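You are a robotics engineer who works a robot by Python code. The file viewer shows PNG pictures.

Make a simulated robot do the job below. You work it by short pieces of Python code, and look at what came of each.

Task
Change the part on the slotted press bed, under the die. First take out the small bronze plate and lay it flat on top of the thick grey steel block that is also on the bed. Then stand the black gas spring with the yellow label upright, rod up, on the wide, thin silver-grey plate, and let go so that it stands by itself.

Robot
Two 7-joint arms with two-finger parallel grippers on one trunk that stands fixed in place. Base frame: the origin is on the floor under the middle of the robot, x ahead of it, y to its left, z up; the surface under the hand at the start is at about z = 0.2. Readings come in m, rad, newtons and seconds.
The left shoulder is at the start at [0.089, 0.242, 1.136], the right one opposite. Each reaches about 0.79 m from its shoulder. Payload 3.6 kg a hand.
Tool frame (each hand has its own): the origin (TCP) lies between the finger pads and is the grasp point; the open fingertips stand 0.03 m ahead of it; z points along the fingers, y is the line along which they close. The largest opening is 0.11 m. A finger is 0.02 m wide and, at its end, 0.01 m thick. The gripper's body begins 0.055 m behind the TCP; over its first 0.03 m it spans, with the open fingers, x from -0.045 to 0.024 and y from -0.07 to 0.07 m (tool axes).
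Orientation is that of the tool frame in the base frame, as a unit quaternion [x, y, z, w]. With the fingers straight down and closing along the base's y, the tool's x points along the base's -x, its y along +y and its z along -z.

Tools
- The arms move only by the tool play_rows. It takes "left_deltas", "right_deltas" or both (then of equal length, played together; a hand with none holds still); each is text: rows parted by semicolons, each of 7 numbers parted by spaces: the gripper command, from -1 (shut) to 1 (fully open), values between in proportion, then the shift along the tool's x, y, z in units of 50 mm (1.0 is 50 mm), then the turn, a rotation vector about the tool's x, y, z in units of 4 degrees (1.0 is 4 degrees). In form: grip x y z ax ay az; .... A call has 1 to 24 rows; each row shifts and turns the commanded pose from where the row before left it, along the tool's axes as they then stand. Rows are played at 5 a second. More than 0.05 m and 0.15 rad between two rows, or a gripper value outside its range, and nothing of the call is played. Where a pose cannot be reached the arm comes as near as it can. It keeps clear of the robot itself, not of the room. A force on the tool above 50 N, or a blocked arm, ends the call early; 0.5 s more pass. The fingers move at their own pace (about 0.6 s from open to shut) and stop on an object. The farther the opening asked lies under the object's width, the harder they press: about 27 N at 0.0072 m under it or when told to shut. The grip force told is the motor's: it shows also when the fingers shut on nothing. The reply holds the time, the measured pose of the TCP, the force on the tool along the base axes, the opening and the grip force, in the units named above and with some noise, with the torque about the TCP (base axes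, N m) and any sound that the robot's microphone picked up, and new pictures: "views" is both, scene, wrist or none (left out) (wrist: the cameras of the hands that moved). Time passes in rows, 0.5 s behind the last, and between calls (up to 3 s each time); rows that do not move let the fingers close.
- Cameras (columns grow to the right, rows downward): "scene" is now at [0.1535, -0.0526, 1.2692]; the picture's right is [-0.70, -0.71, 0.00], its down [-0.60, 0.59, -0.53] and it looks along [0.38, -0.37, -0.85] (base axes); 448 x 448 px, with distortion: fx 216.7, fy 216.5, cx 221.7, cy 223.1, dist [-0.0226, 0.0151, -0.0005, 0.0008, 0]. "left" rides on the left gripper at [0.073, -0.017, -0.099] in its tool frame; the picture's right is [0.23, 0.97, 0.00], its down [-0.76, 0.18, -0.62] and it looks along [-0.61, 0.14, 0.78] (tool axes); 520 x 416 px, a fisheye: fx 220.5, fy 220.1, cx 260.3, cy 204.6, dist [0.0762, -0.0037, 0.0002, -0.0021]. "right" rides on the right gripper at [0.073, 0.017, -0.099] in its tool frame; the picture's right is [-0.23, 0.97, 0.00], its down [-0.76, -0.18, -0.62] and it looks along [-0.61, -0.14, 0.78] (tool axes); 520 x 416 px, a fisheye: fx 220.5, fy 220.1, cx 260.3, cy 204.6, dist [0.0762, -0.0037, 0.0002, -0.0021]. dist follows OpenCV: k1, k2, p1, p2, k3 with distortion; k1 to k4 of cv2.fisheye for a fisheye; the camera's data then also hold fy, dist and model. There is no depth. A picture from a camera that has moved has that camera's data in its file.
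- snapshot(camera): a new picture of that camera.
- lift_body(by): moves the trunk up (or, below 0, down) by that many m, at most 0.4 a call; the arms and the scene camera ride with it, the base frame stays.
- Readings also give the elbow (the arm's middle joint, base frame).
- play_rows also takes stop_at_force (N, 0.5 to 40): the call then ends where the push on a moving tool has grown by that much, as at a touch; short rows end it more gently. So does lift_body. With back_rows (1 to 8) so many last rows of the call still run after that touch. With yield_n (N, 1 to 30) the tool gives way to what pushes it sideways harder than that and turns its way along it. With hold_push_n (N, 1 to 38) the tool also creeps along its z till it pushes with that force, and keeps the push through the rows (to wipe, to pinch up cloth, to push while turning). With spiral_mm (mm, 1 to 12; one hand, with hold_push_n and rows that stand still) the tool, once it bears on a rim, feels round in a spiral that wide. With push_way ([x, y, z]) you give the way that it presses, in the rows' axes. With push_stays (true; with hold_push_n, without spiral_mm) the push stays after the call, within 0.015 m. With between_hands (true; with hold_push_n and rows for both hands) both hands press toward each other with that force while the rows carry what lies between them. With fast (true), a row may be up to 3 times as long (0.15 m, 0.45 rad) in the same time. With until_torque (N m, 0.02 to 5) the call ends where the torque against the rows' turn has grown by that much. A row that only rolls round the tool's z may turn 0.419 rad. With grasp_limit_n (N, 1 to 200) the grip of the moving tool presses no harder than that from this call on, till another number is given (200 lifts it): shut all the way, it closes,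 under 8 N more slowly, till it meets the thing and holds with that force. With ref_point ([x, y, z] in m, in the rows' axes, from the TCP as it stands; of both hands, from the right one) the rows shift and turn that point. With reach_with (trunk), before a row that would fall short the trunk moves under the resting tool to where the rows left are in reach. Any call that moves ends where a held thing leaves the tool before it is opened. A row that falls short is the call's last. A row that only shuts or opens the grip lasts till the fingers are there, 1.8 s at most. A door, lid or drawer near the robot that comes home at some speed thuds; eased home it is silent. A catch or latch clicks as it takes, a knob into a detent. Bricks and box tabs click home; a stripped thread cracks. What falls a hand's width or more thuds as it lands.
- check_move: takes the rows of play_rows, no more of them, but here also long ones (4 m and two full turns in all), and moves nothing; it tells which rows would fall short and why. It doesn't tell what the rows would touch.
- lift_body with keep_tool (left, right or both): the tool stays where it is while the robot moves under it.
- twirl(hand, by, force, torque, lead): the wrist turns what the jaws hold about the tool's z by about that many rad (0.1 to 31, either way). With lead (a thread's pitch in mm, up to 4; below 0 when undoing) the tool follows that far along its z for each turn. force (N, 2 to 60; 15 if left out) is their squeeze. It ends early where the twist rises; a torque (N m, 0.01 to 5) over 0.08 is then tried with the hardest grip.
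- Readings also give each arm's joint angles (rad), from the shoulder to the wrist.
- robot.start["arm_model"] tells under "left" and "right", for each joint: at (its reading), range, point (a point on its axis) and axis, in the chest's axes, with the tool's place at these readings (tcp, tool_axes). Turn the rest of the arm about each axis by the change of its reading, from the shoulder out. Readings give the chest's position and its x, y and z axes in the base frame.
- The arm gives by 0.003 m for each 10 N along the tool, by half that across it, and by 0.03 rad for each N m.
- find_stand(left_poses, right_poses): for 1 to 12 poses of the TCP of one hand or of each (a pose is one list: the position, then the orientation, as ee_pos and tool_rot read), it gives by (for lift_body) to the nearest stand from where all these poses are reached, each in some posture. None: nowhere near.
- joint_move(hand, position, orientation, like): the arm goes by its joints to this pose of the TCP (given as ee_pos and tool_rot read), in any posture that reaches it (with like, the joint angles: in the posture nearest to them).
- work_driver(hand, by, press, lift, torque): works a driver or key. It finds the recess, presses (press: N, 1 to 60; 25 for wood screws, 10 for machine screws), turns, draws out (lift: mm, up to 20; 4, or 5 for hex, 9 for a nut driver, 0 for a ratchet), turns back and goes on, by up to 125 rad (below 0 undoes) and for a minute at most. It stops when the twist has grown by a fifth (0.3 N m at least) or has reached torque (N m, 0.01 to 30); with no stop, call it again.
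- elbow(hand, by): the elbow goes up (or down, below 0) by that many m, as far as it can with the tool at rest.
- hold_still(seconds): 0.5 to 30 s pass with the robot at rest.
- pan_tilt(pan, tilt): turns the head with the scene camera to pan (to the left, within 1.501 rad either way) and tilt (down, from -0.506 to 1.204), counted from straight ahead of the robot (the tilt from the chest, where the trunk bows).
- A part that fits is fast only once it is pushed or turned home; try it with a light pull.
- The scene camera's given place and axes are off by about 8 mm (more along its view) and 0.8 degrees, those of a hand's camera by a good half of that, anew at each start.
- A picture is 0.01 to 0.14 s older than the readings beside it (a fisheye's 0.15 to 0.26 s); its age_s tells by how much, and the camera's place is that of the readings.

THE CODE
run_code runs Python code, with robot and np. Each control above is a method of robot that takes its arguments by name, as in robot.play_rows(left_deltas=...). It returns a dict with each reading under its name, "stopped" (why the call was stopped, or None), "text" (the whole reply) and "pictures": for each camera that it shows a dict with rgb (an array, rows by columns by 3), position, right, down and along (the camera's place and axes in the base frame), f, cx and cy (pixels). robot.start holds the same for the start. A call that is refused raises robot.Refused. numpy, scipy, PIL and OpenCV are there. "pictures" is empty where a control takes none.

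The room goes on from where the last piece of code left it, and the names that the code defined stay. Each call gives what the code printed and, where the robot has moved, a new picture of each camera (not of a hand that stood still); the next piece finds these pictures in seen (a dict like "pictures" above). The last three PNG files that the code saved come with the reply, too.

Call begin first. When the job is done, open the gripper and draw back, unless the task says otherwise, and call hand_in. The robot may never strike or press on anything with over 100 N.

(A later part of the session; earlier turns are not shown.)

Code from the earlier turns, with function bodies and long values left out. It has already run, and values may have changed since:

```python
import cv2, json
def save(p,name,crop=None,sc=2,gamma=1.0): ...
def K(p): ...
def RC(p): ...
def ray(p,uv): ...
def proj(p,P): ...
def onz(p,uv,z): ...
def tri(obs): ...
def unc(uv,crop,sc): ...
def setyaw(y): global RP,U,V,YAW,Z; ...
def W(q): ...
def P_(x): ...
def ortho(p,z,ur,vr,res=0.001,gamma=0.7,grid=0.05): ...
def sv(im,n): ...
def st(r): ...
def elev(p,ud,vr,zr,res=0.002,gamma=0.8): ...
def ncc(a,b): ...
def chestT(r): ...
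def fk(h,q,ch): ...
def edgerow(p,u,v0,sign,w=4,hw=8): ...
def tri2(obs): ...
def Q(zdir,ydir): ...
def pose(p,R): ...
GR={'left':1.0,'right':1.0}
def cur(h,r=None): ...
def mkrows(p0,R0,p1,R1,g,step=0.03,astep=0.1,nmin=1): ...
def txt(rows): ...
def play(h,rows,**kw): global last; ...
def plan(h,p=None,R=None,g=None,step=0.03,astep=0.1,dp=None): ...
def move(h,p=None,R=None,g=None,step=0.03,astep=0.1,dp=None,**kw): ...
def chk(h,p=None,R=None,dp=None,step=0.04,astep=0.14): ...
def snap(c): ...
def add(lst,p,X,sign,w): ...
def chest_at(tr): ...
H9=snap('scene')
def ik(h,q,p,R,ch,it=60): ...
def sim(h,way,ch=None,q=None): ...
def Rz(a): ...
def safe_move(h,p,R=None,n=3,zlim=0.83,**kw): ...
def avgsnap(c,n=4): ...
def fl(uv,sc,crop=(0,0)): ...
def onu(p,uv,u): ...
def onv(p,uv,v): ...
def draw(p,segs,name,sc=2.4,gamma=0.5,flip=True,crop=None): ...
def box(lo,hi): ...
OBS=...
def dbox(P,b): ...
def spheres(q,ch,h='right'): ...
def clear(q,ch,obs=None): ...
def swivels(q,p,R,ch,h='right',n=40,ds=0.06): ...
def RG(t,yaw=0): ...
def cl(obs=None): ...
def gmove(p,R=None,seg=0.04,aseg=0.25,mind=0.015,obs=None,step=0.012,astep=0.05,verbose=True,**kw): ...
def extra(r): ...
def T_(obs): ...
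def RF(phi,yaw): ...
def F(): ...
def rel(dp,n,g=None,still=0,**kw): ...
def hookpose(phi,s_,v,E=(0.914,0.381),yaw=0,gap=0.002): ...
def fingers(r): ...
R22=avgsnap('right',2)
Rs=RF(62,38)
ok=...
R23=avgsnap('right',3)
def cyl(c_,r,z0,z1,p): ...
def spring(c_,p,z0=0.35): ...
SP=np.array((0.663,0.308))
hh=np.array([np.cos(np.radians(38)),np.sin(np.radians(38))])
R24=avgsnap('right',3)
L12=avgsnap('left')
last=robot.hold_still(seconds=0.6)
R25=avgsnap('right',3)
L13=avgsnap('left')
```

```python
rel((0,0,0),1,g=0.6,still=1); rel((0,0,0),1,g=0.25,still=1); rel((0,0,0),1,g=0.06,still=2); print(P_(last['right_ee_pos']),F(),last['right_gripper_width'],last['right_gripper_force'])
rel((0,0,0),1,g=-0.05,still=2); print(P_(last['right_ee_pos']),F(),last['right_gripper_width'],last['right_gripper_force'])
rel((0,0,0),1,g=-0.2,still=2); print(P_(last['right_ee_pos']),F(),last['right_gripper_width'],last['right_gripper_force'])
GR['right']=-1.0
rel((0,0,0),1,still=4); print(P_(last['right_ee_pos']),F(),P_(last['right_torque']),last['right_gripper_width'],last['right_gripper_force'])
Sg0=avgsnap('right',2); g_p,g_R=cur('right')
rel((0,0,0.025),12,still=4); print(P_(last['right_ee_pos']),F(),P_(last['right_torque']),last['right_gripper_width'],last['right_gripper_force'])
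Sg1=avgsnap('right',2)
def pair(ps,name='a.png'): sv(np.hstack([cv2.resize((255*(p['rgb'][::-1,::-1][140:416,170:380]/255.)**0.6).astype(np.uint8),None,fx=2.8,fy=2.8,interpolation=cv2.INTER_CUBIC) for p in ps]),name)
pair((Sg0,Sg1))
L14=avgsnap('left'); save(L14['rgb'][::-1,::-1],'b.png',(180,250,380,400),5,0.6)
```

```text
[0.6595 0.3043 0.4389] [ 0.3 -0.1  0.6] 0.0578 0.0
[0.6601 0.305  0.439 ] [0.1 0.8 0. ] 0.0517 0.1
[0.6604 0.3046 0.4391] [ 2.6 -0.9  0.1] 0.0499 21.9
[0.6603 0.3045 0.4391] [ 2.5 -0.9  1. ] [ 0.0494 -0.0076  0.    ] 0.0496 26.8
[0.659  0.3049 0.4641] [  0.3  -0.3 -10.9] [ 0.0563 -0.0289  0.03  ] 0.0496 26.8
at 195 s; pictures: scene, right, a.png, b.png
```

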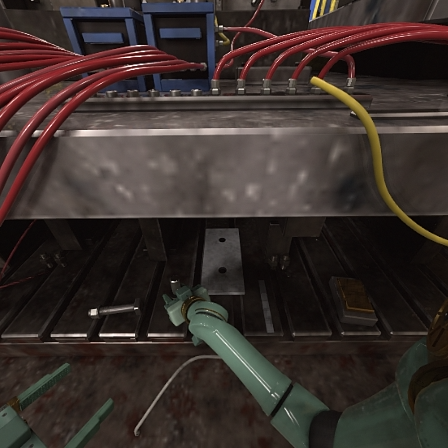

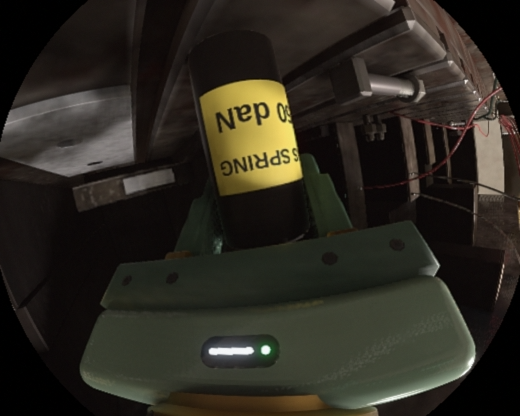

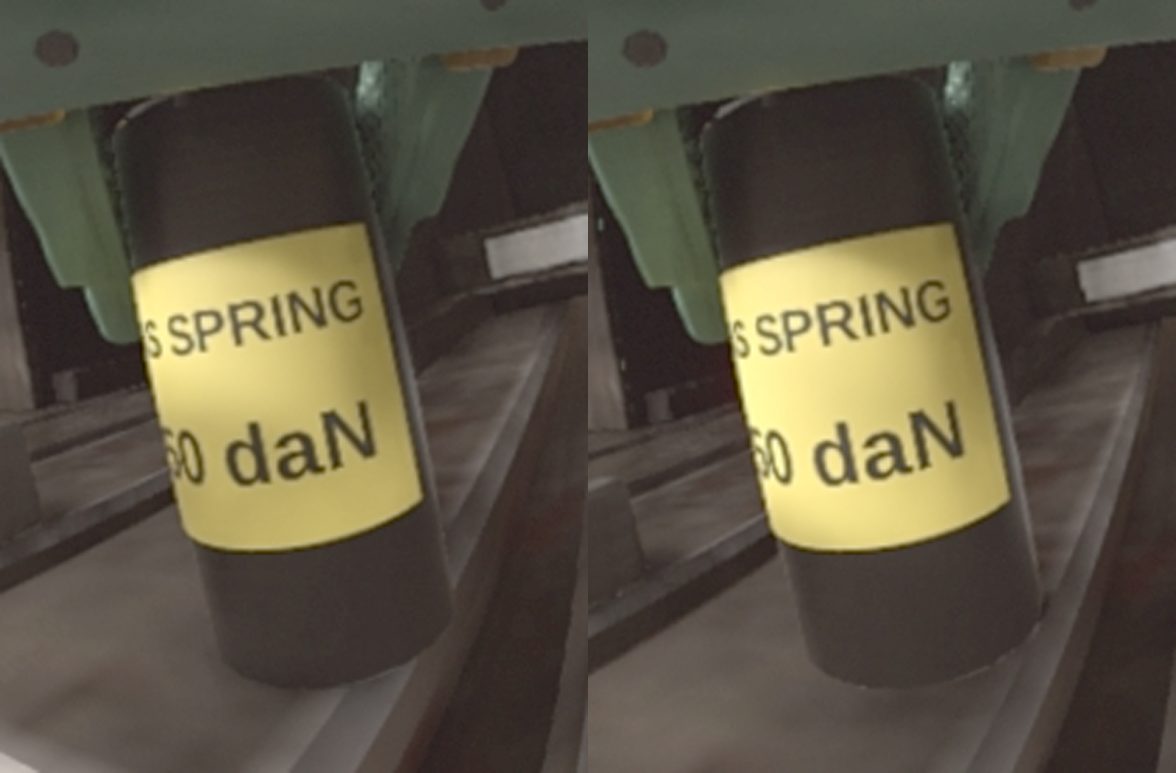

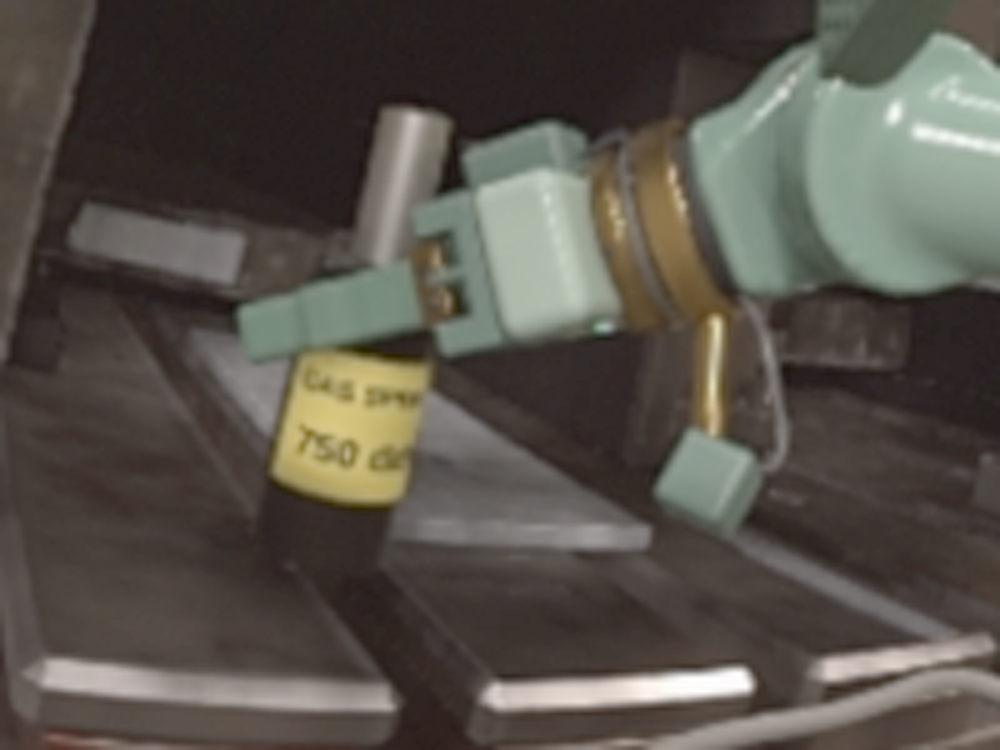

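```python
OBS.pop('spring')
Rq=Rz(-14)@g_R
chk('right',(0.781,0.171,0.468),Rq)
ok=gmove((0.70,0.24,0.472),Rz(-6)@g_R,seg=0.08,step=0.007,astep=0.03)
if ok: ok=gmove((0.781,0.171,0.468),Rq,seg=0.06,step=0.007,astep=0.03)
last=robot.hold_still(seconds=0.6); st(last); print(P_(last['right_torque']))
Sg2=avgsnap('right',3); pair((Sg1,Sg2))
pp=P_(last['right_ee_pos']); c0=pp[:2]+0.002*np.array([0.91,0.41])
sv(ortho(Sg2,0.360,(0.70,0.95),(0.04,0.30),res=0.0004,grid=0.02),'b.png')
L15=avgsnap('left'); save(L15['rgb'][::-1,::-1],'c.png',(180,250,380,400),5,0.6)
```

```text
check 5 every row is in reach
 tcp [0.7006 0.2389 0.4725] elb [ 0.3259 -0.027   0.563 ] F [  0.8   0.8 -10.5] die (0.128, 'upper') w 0.0496 tr -0.001
 tcp [0.7396 0.2054 0.4715] elb [ 0.3503 -0.0326  0.5652] F [  1.5  -0.5 -10.6] die (0.123, 'upper') w 0.0496 tr -0.001
 tcp [0.7815 0.1705 0.4666] elb [ 0.3732 -0.0431  0.5699] F [ -0.   -0.8 -11.5] beam (0.106, 'wrist') w 0.0496 tr -0.001
left tcp(uvz) [0.3858 0.4305 0.5629] x [-0.296  0.158 -0.942] y [ 0.471  0.882 -0.   ] z [ 0.831 -0.444 -0.335] w 0.1101 gf 0.0
   F [0.  0.7 0.4] elb [-0.0133  0.601   0.758 ] q [ 1.628  0.784 -1.806  1.854  0.635  0.105  0.335]
right tcp(uvz) [0.7811 0.1709 0.4672] x [-0.427 -0.183 -0.886] y [-0.398  0.917  0.002] z [ 0.812  0.354 -0.464] w 0.0496 gf 26.7
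   F [  0.2   0.8 -11.4] elb [ 0.3739 -0.0406  0.5726] q [ 0.569  0.138  0.241  1.557  0.073 -0.625  0.403]
chest [0.1869, -0.0007, 0.8873] [0.8565, 0.0003, -0.5161] travel [-0.001, 0.762] stopped None
[ 0.    0.   -0.02]
at 203 s; pictures: scene, right, a.png, b.png, c.png
```

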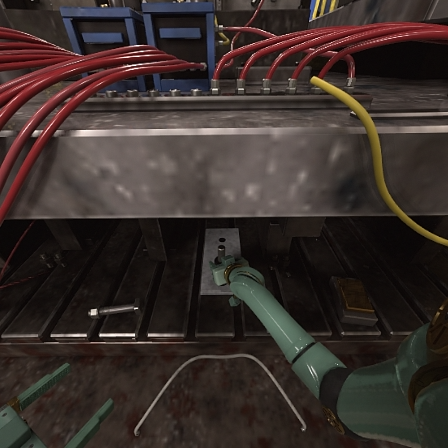

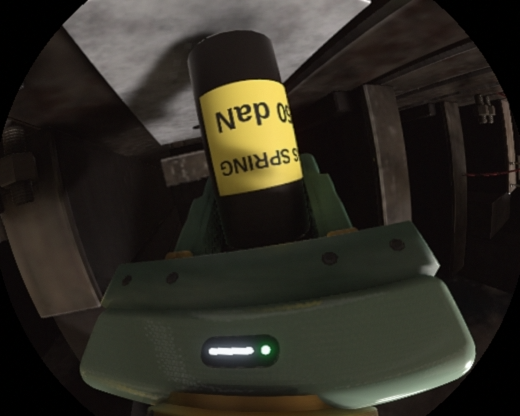

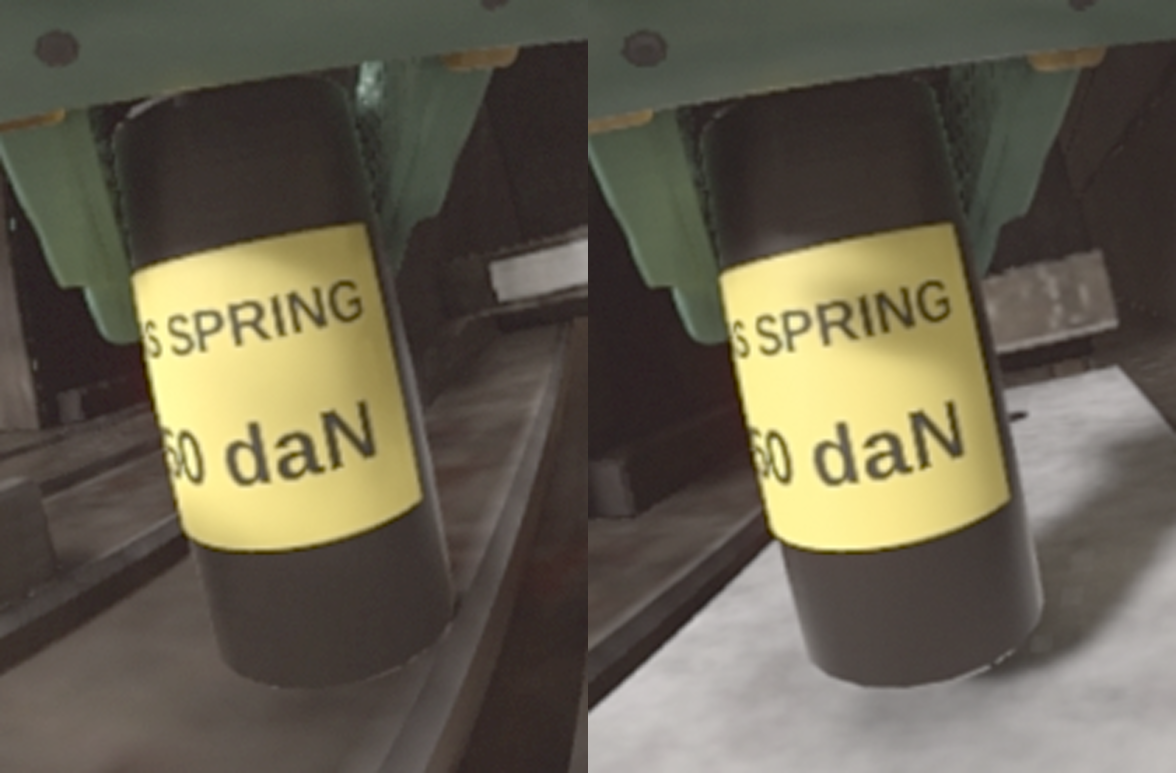

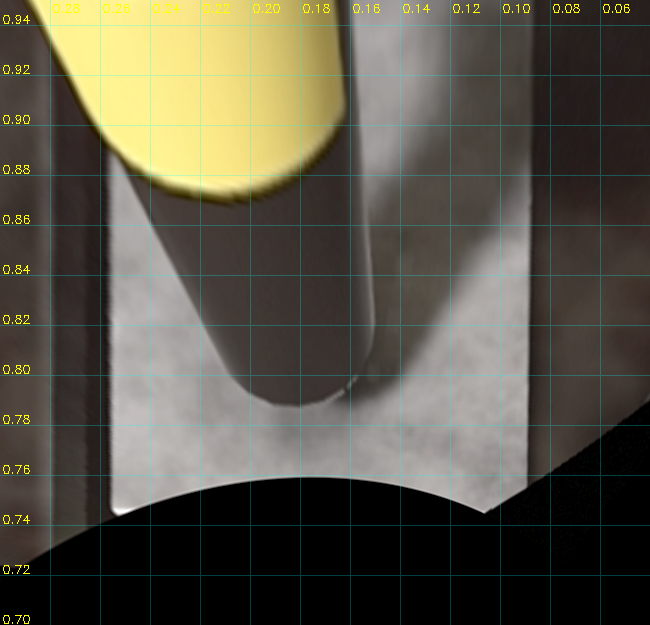

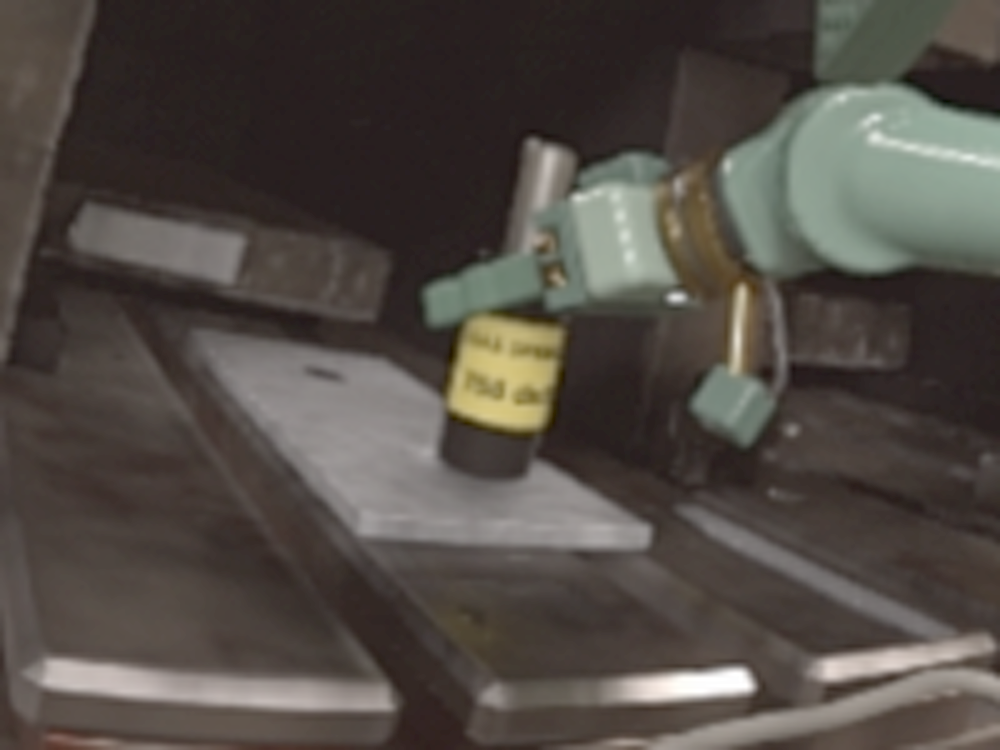

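```python
rel((0.003,0,-0.010),5,still=1)
rel((0,0,-0.016),11,stop_at_force=6)
last=robot.hold_still(seconds=0.6); print(P_(last['right_ee_pos']),F(),P_(last['right_torque']))
for i in range(8):
    if F()[2]>-1.5: break
    rel((0,0,-0.001),1,still=3); print(P_(last['right_ee_pos']),F(),P_(last['right_torque']))
st(last)
Sg3=avgsnap('right',3); pair((Sg2,Sg3))
L16=avgsnap('left'); save(L16['rgb'][::-1,::-1],'c.png',(180,250,380,400),5,0.6)
```

```text
>> ["stopped in row 7 (right hand): the force on the tool changed by as much as was asked; the commanded pose now lies on the row's line, as far along as the tool got"]
STOPPED stopped in row 7 (right hand): the force on the tool changed by as much as was asked; the commanded pose now lies on the row's line, as far along as the tool got
[0.7851 0.1719 0.4511] [ 1.   1.1 -7.5] [ 0.0494 -0.0076  0.    ]
[0.7851 0.1721 0.4511] [ 0.7 -0.4 -4.3] [-0.0704  0.029   0.    ]
[0.785  0.172  0.4511] [1.7 1.5 0.4] [-0.0493  0.0217  0.01  ]
left tcp(uvz) [0.3852 0.4306 0.5633] x [-0.295  0.157 -0.943] y [0.468 0.884 0.001] z [ 0.833 -0.441 -0.334] w 0.1101 gf 0.0
   F [-0.8 -0.1 -0.1] elb [-0.0133  0.601   0.758 ] q [ 1.628  0.784 -1.806  1.854  0.635  0.106  0.335]
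right tcp(uvz) [0.785  0.172  0.4511] x [-0.426 -0.184 -0.886] y [-0.4    0.917  0.001] z [ 0.812  0.355 -0.464] w 0.0496 gf 26.2
   F [1.7 1.5 0.4] elb [ 0.3782 -0.0416  0.5726] q [ 0.585  0.143  0.239  1.485  0.051 -0.562  0.394]
chest [0.1869, 0.0009, 0.8891] [0.8571, 0.0001, -0.5152] travel [-0.002, 0.762] stopped None
at 208 s; pictures: scene, right, a.png, c.png
```

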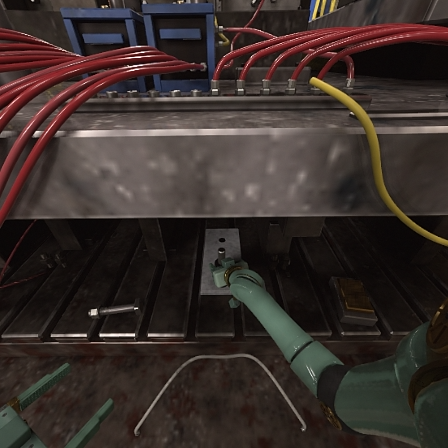

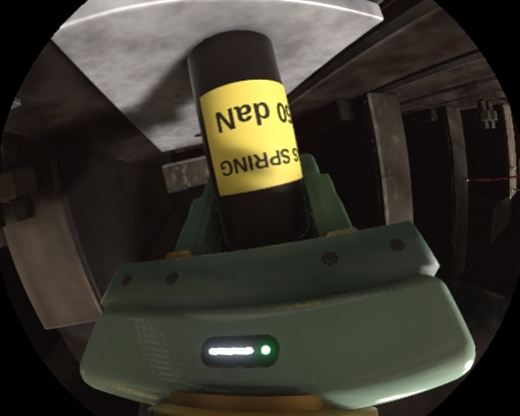

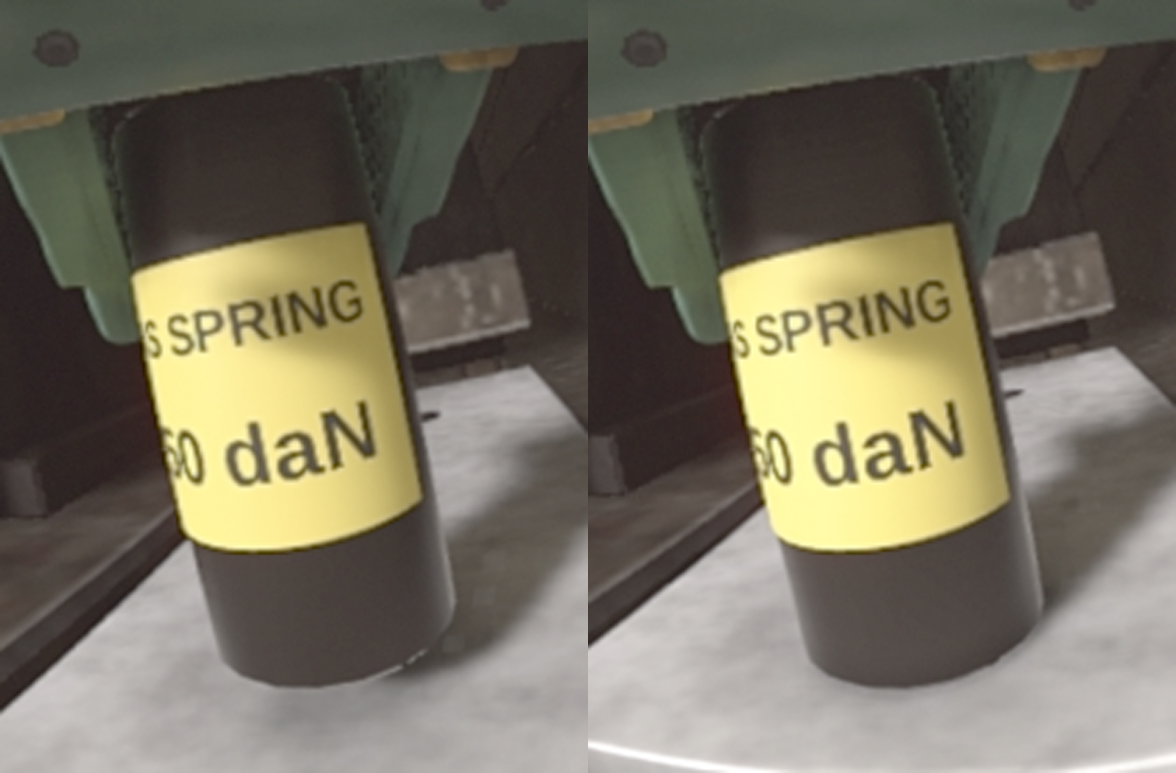

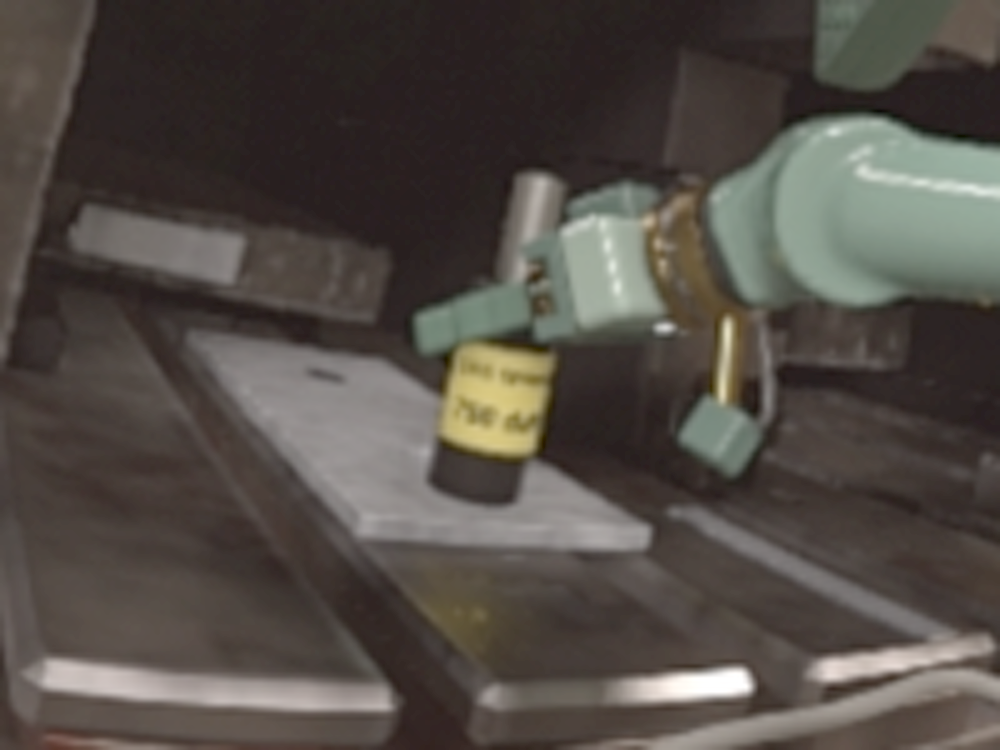

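```python
rel((0,0,0),1,g=-0.14,still=3); rel((0,0,0),1,g=-0.03,still=3); print(P_(last['right_ee_pos']),F(),last['right_gripper_width'],last['right_gripper_force'])
rel((0,0,0),1,g=0.15,still=3); print(P_(last['right_ee_pos']),F(),last['right_gripper_width'])
GR['right']=1.0
rel((0,0,0),1,still=4); print(P_(last['right_ee_pos']),F(),last['right_gripper_width'])
rel((-0.083,-0.036,0.015),12,still=2); st(last)
Sg4=avgsnap('right',3); draw(Sg4,spring((0.787,0.173),Sg4,0.361),'a.png',sc=2.4,gamma=0.6)
L17=avgsnap('left'); save(L17['rgb'][::-1,::-1],'c.png',(180,250,460,400),4,0.6)
```

```text
[0.7841 0.1688 0.4534] [ 0.1 -0.4  0. ] 0.0538 0.1
[0.7843 0.1706 0.452 ] [0.5 0.3 0.1] 0.0628
[0.7849 0.1706 0.452 ] [ 0.6 -0.4  0. ] 0.1095
left tcp(uvz) [0.3855 0.4309 0.5636] x [-0.296  0.158 -0.942] y [ 0.471  0.882 -0.   ] z [ 0.831 -0.444 -0.335] w 0.1101 gf 0.2
   F [ 0.9 -0.8 -0.5] elb [-0.0133  0.601   0.758 ] q [ 1.628  0.784 -1.806  1.854  0.635  0.105  0.337]
right tcp(uvz) [0.7011 0.1355 0.465 ] x [-0.426 -0.181 -0.886] y [-0.399  0.917  0.004] z [ 0.812  0.356 -0.463] w 0.1095 gf 0.1
   F [0.1 0.7 0.4] elb [ 0.2963 -0.0773  0.5678] q [ 0.305  0.042  0.26   1.834  0.047 -0.625  0.403]
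chest [0.1867, 0.0009, 0.8891] [0.8571, 0.0, -0.5152] travel [-0.001, 0.762] stopped None
at 218 s; pictures: scene, right, a.png, c.png
```

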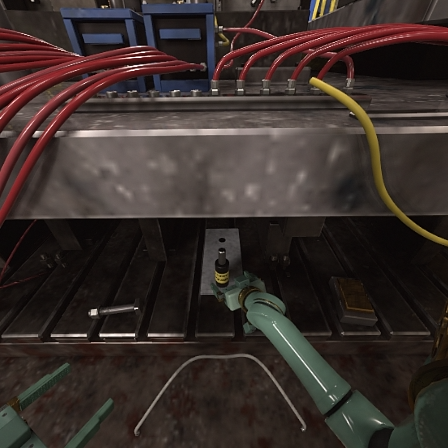

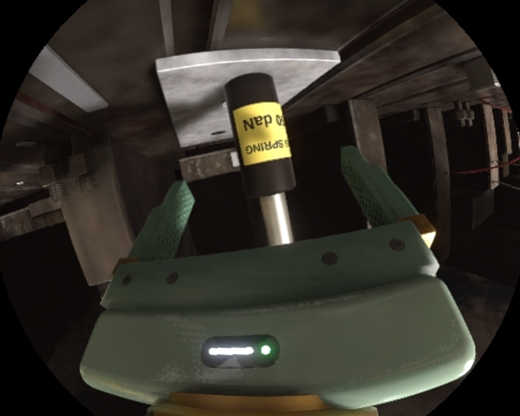

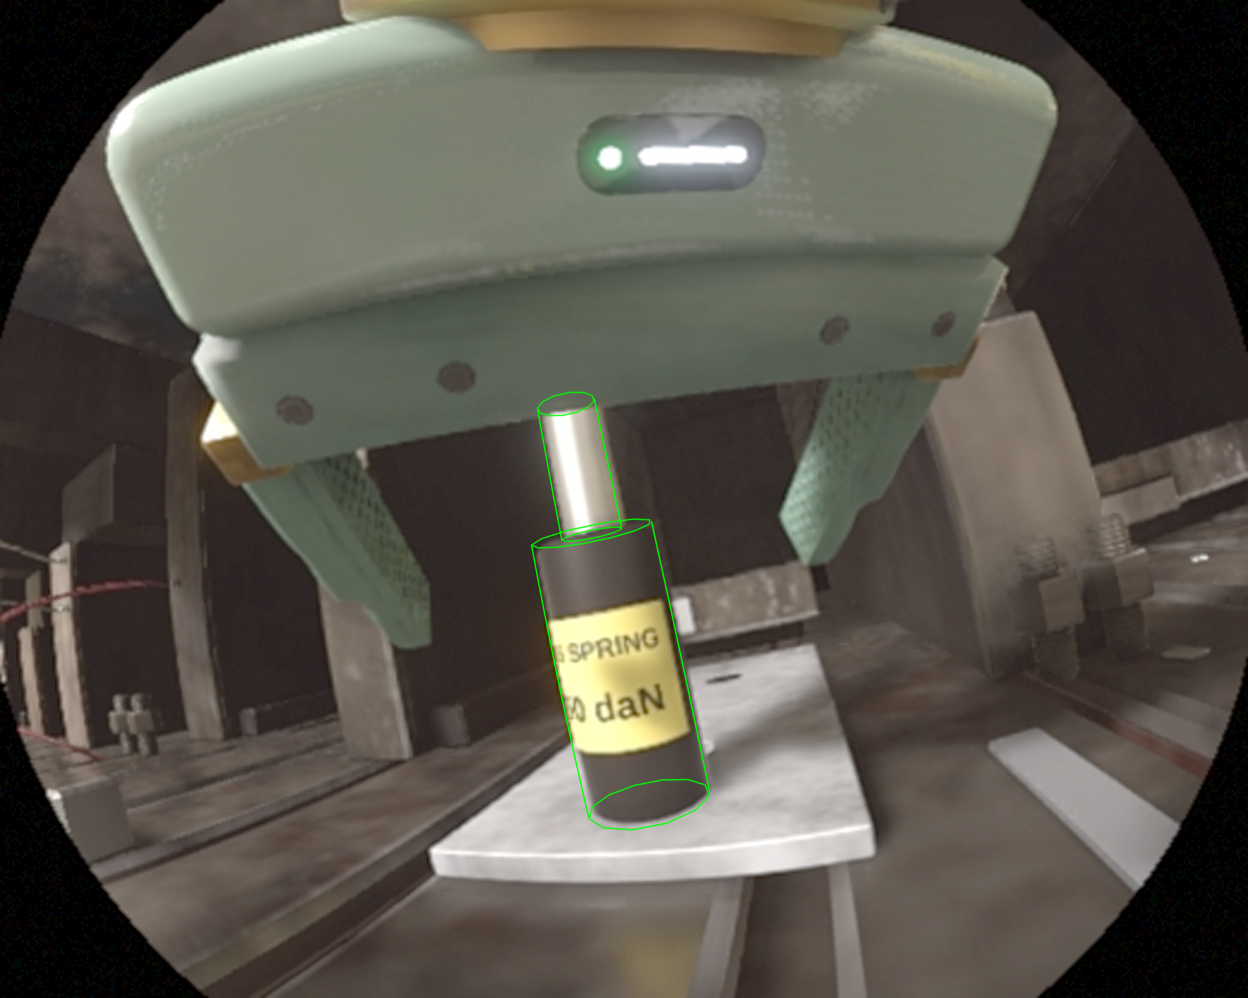

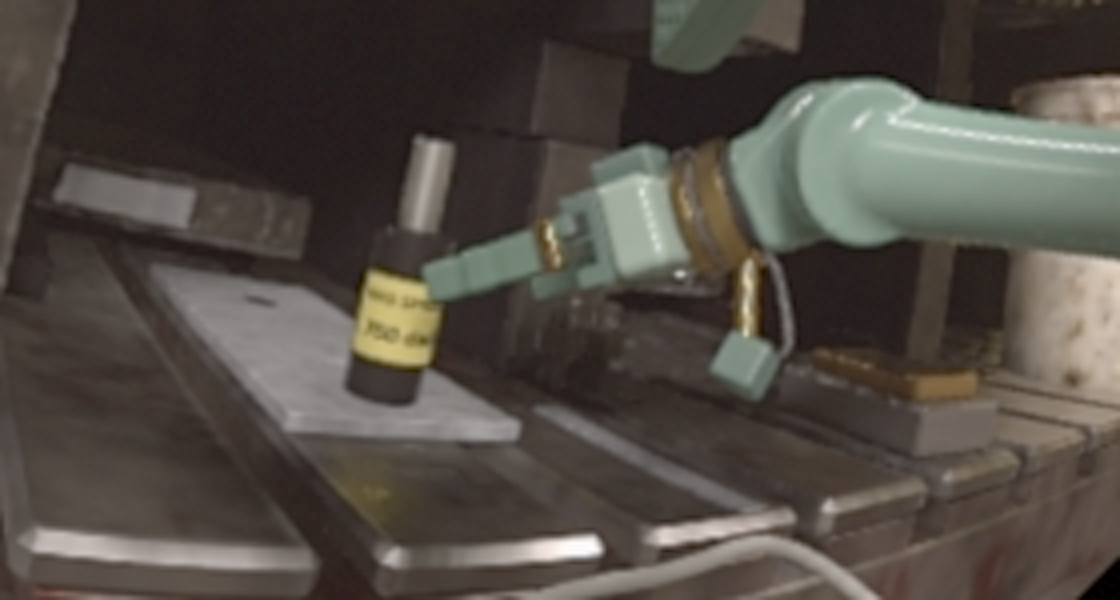

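```python
chk('right',(0.50,0.03,0.46),RF(28,15))
ok=gmove((0.50,0.03,0.46),RF(28,15),seg=0.06,step=0.012,astep=0.05)
last=robot.hold_still(seconds=3); st(last); print(extra(last))
Hf=avgsnap('scene',4)
sv(np.vstack([ortho(p,0.35,(0.52,1.12),(-0.45,0.75),res=0.0011,grid=0.1) for p in (H9,Hf)]),'a.png')
Lf=avgsnap('left'); save(Lf['rgb'][::-1,::-1],'c.png',(40,230,480,416),3,0.6)
```

```text
check 6 every row is in reach
 tcp [0.6529 0.1088 0.4631] elb [ 0.2559 -0.0935  0.5759] F [-0.1  0.5  0. ] beam (0.125, 'body') w 0.1095 tr -0.001
 tcp [0.5982 0.0814 0.4641] elb [ 0.2206 -0.1013  0.5875] F [ 0.7 -0.3 -0.4] beam (0.145, 'body') w 0.1095 tr -0.001
 tcp [0.5495 0.0567 0.4607] elb [ 0.193  -0.1242  0.6028] F [ 1.4  0.9 -0.2] die (0.149, 'upper') w 0.1095 tr -0.001
 tcp [0.5023 0.0307 0.459 ] elb [ 0.1723 -0.1514  0.6233] F [-0.1 -0.4 -0.5] die (0.151, 'upper') w 0.1095 tr -0.001
left tcp(uvz) [0.3855 0.4309 0.5636] x [-0.296  0.158 -0.942] y [ 0.471  0.882 -0.   ] z [ 0.831 -0.444 -0.335] w 0.1101 gf 0.0
   F [ 0.9 -0.9 -0.3] elb [-0.0129  0.6049  0.7616] q [ 1.63   0.785 -1.805  1.857  0.637  0.101  0.337]
right tcp(uvz) [0.5023 0.0307 0.4587] x [-0.853 -0.226 -0.47 ] y [-0.255  0.967 -0.002] z [ 0.455  0.118 -0.883] w 0.1095 gf 0.0
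   F [-0.4 -0.6 -0.5] elb [ 0.1723 -0.1514  0.6233] q [-0.183 -0.059  0.208  2.402  0.342 -1.44   0.766]
chest [0.186, -0.0003, 0.887] [0.8565, 0.0, -0.5162] travel [-0.001, 0.762] stopped None
[]
at 227 s; pictures: scene, right, a.png, c.png
```

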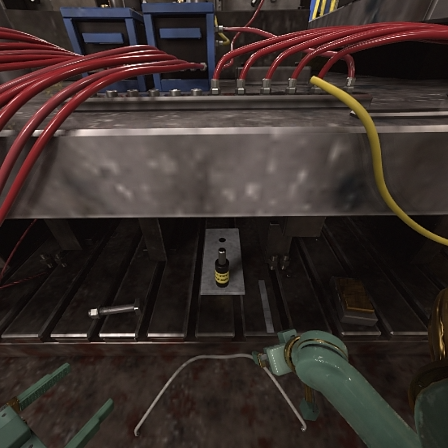

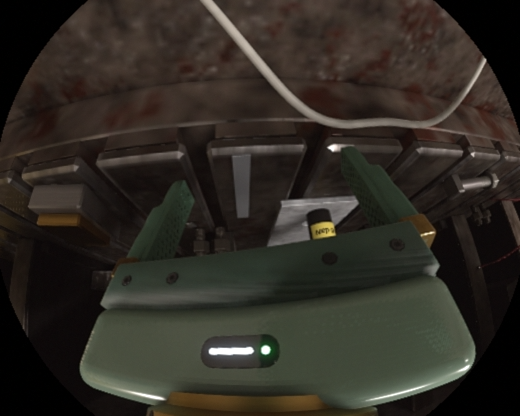

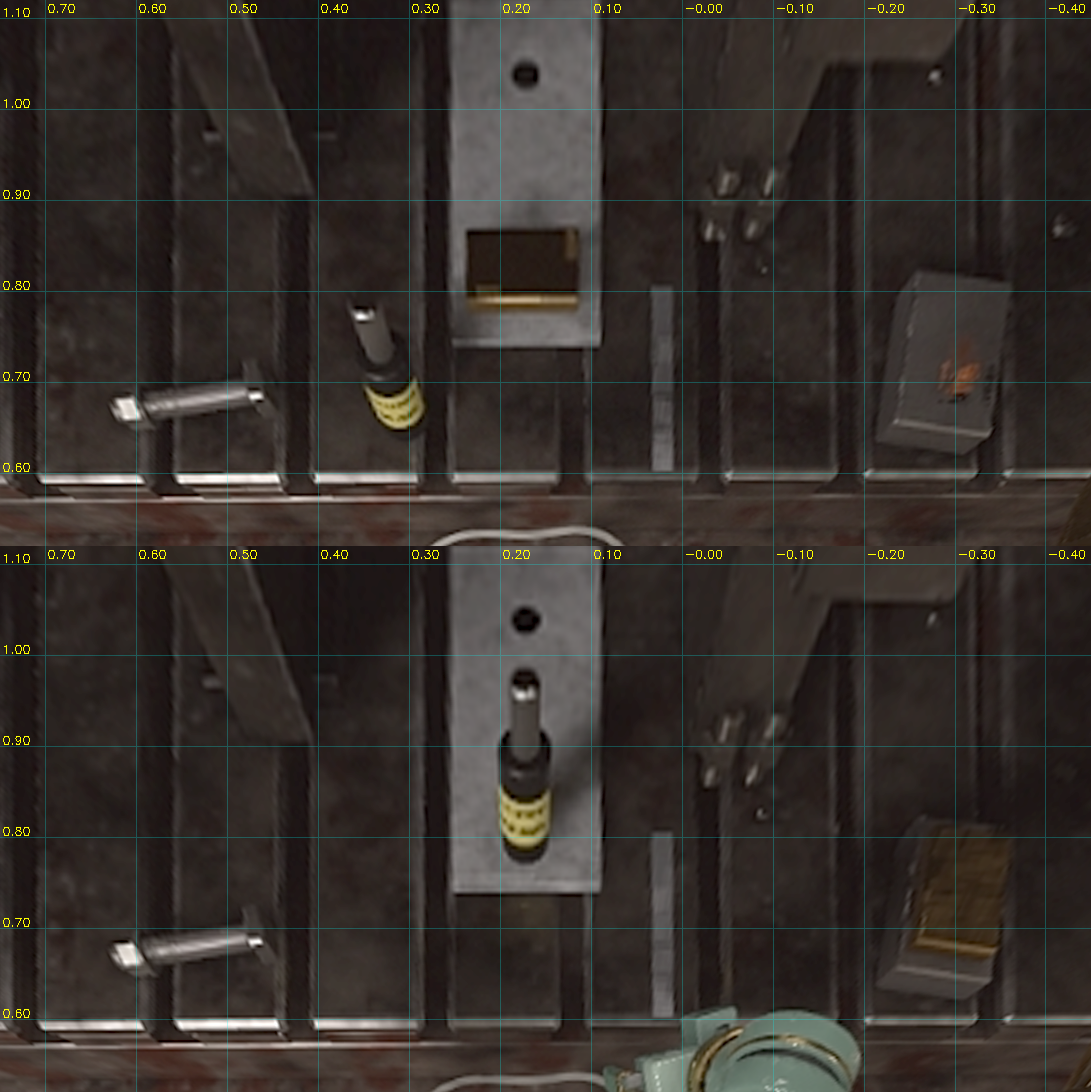

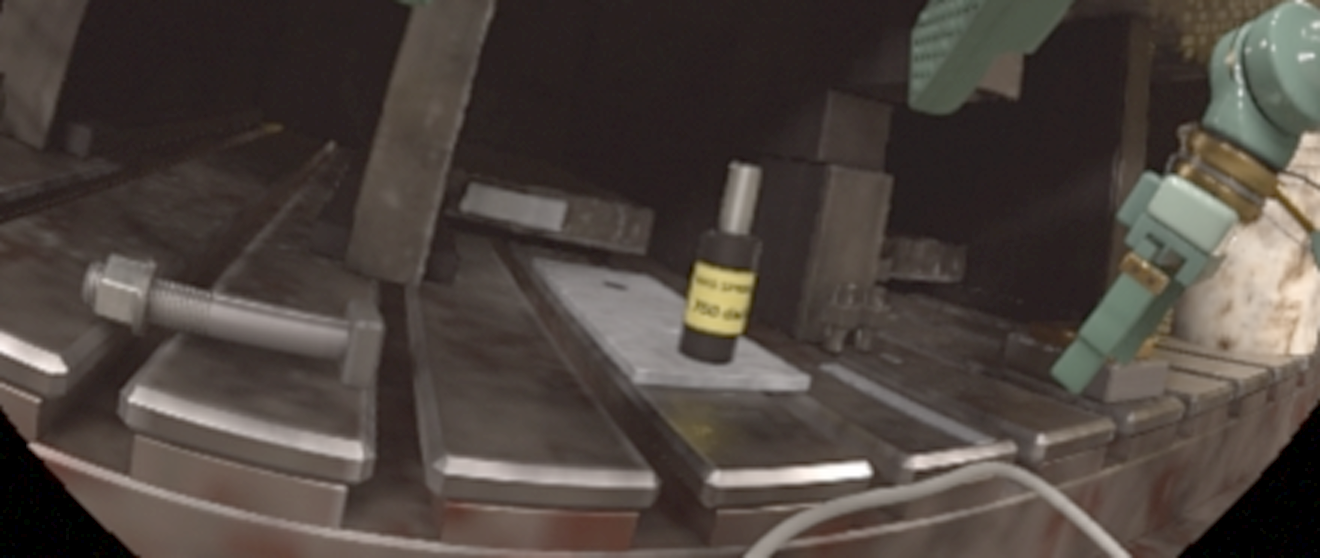

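Request:
hand_in()

```text
Handed in.
```

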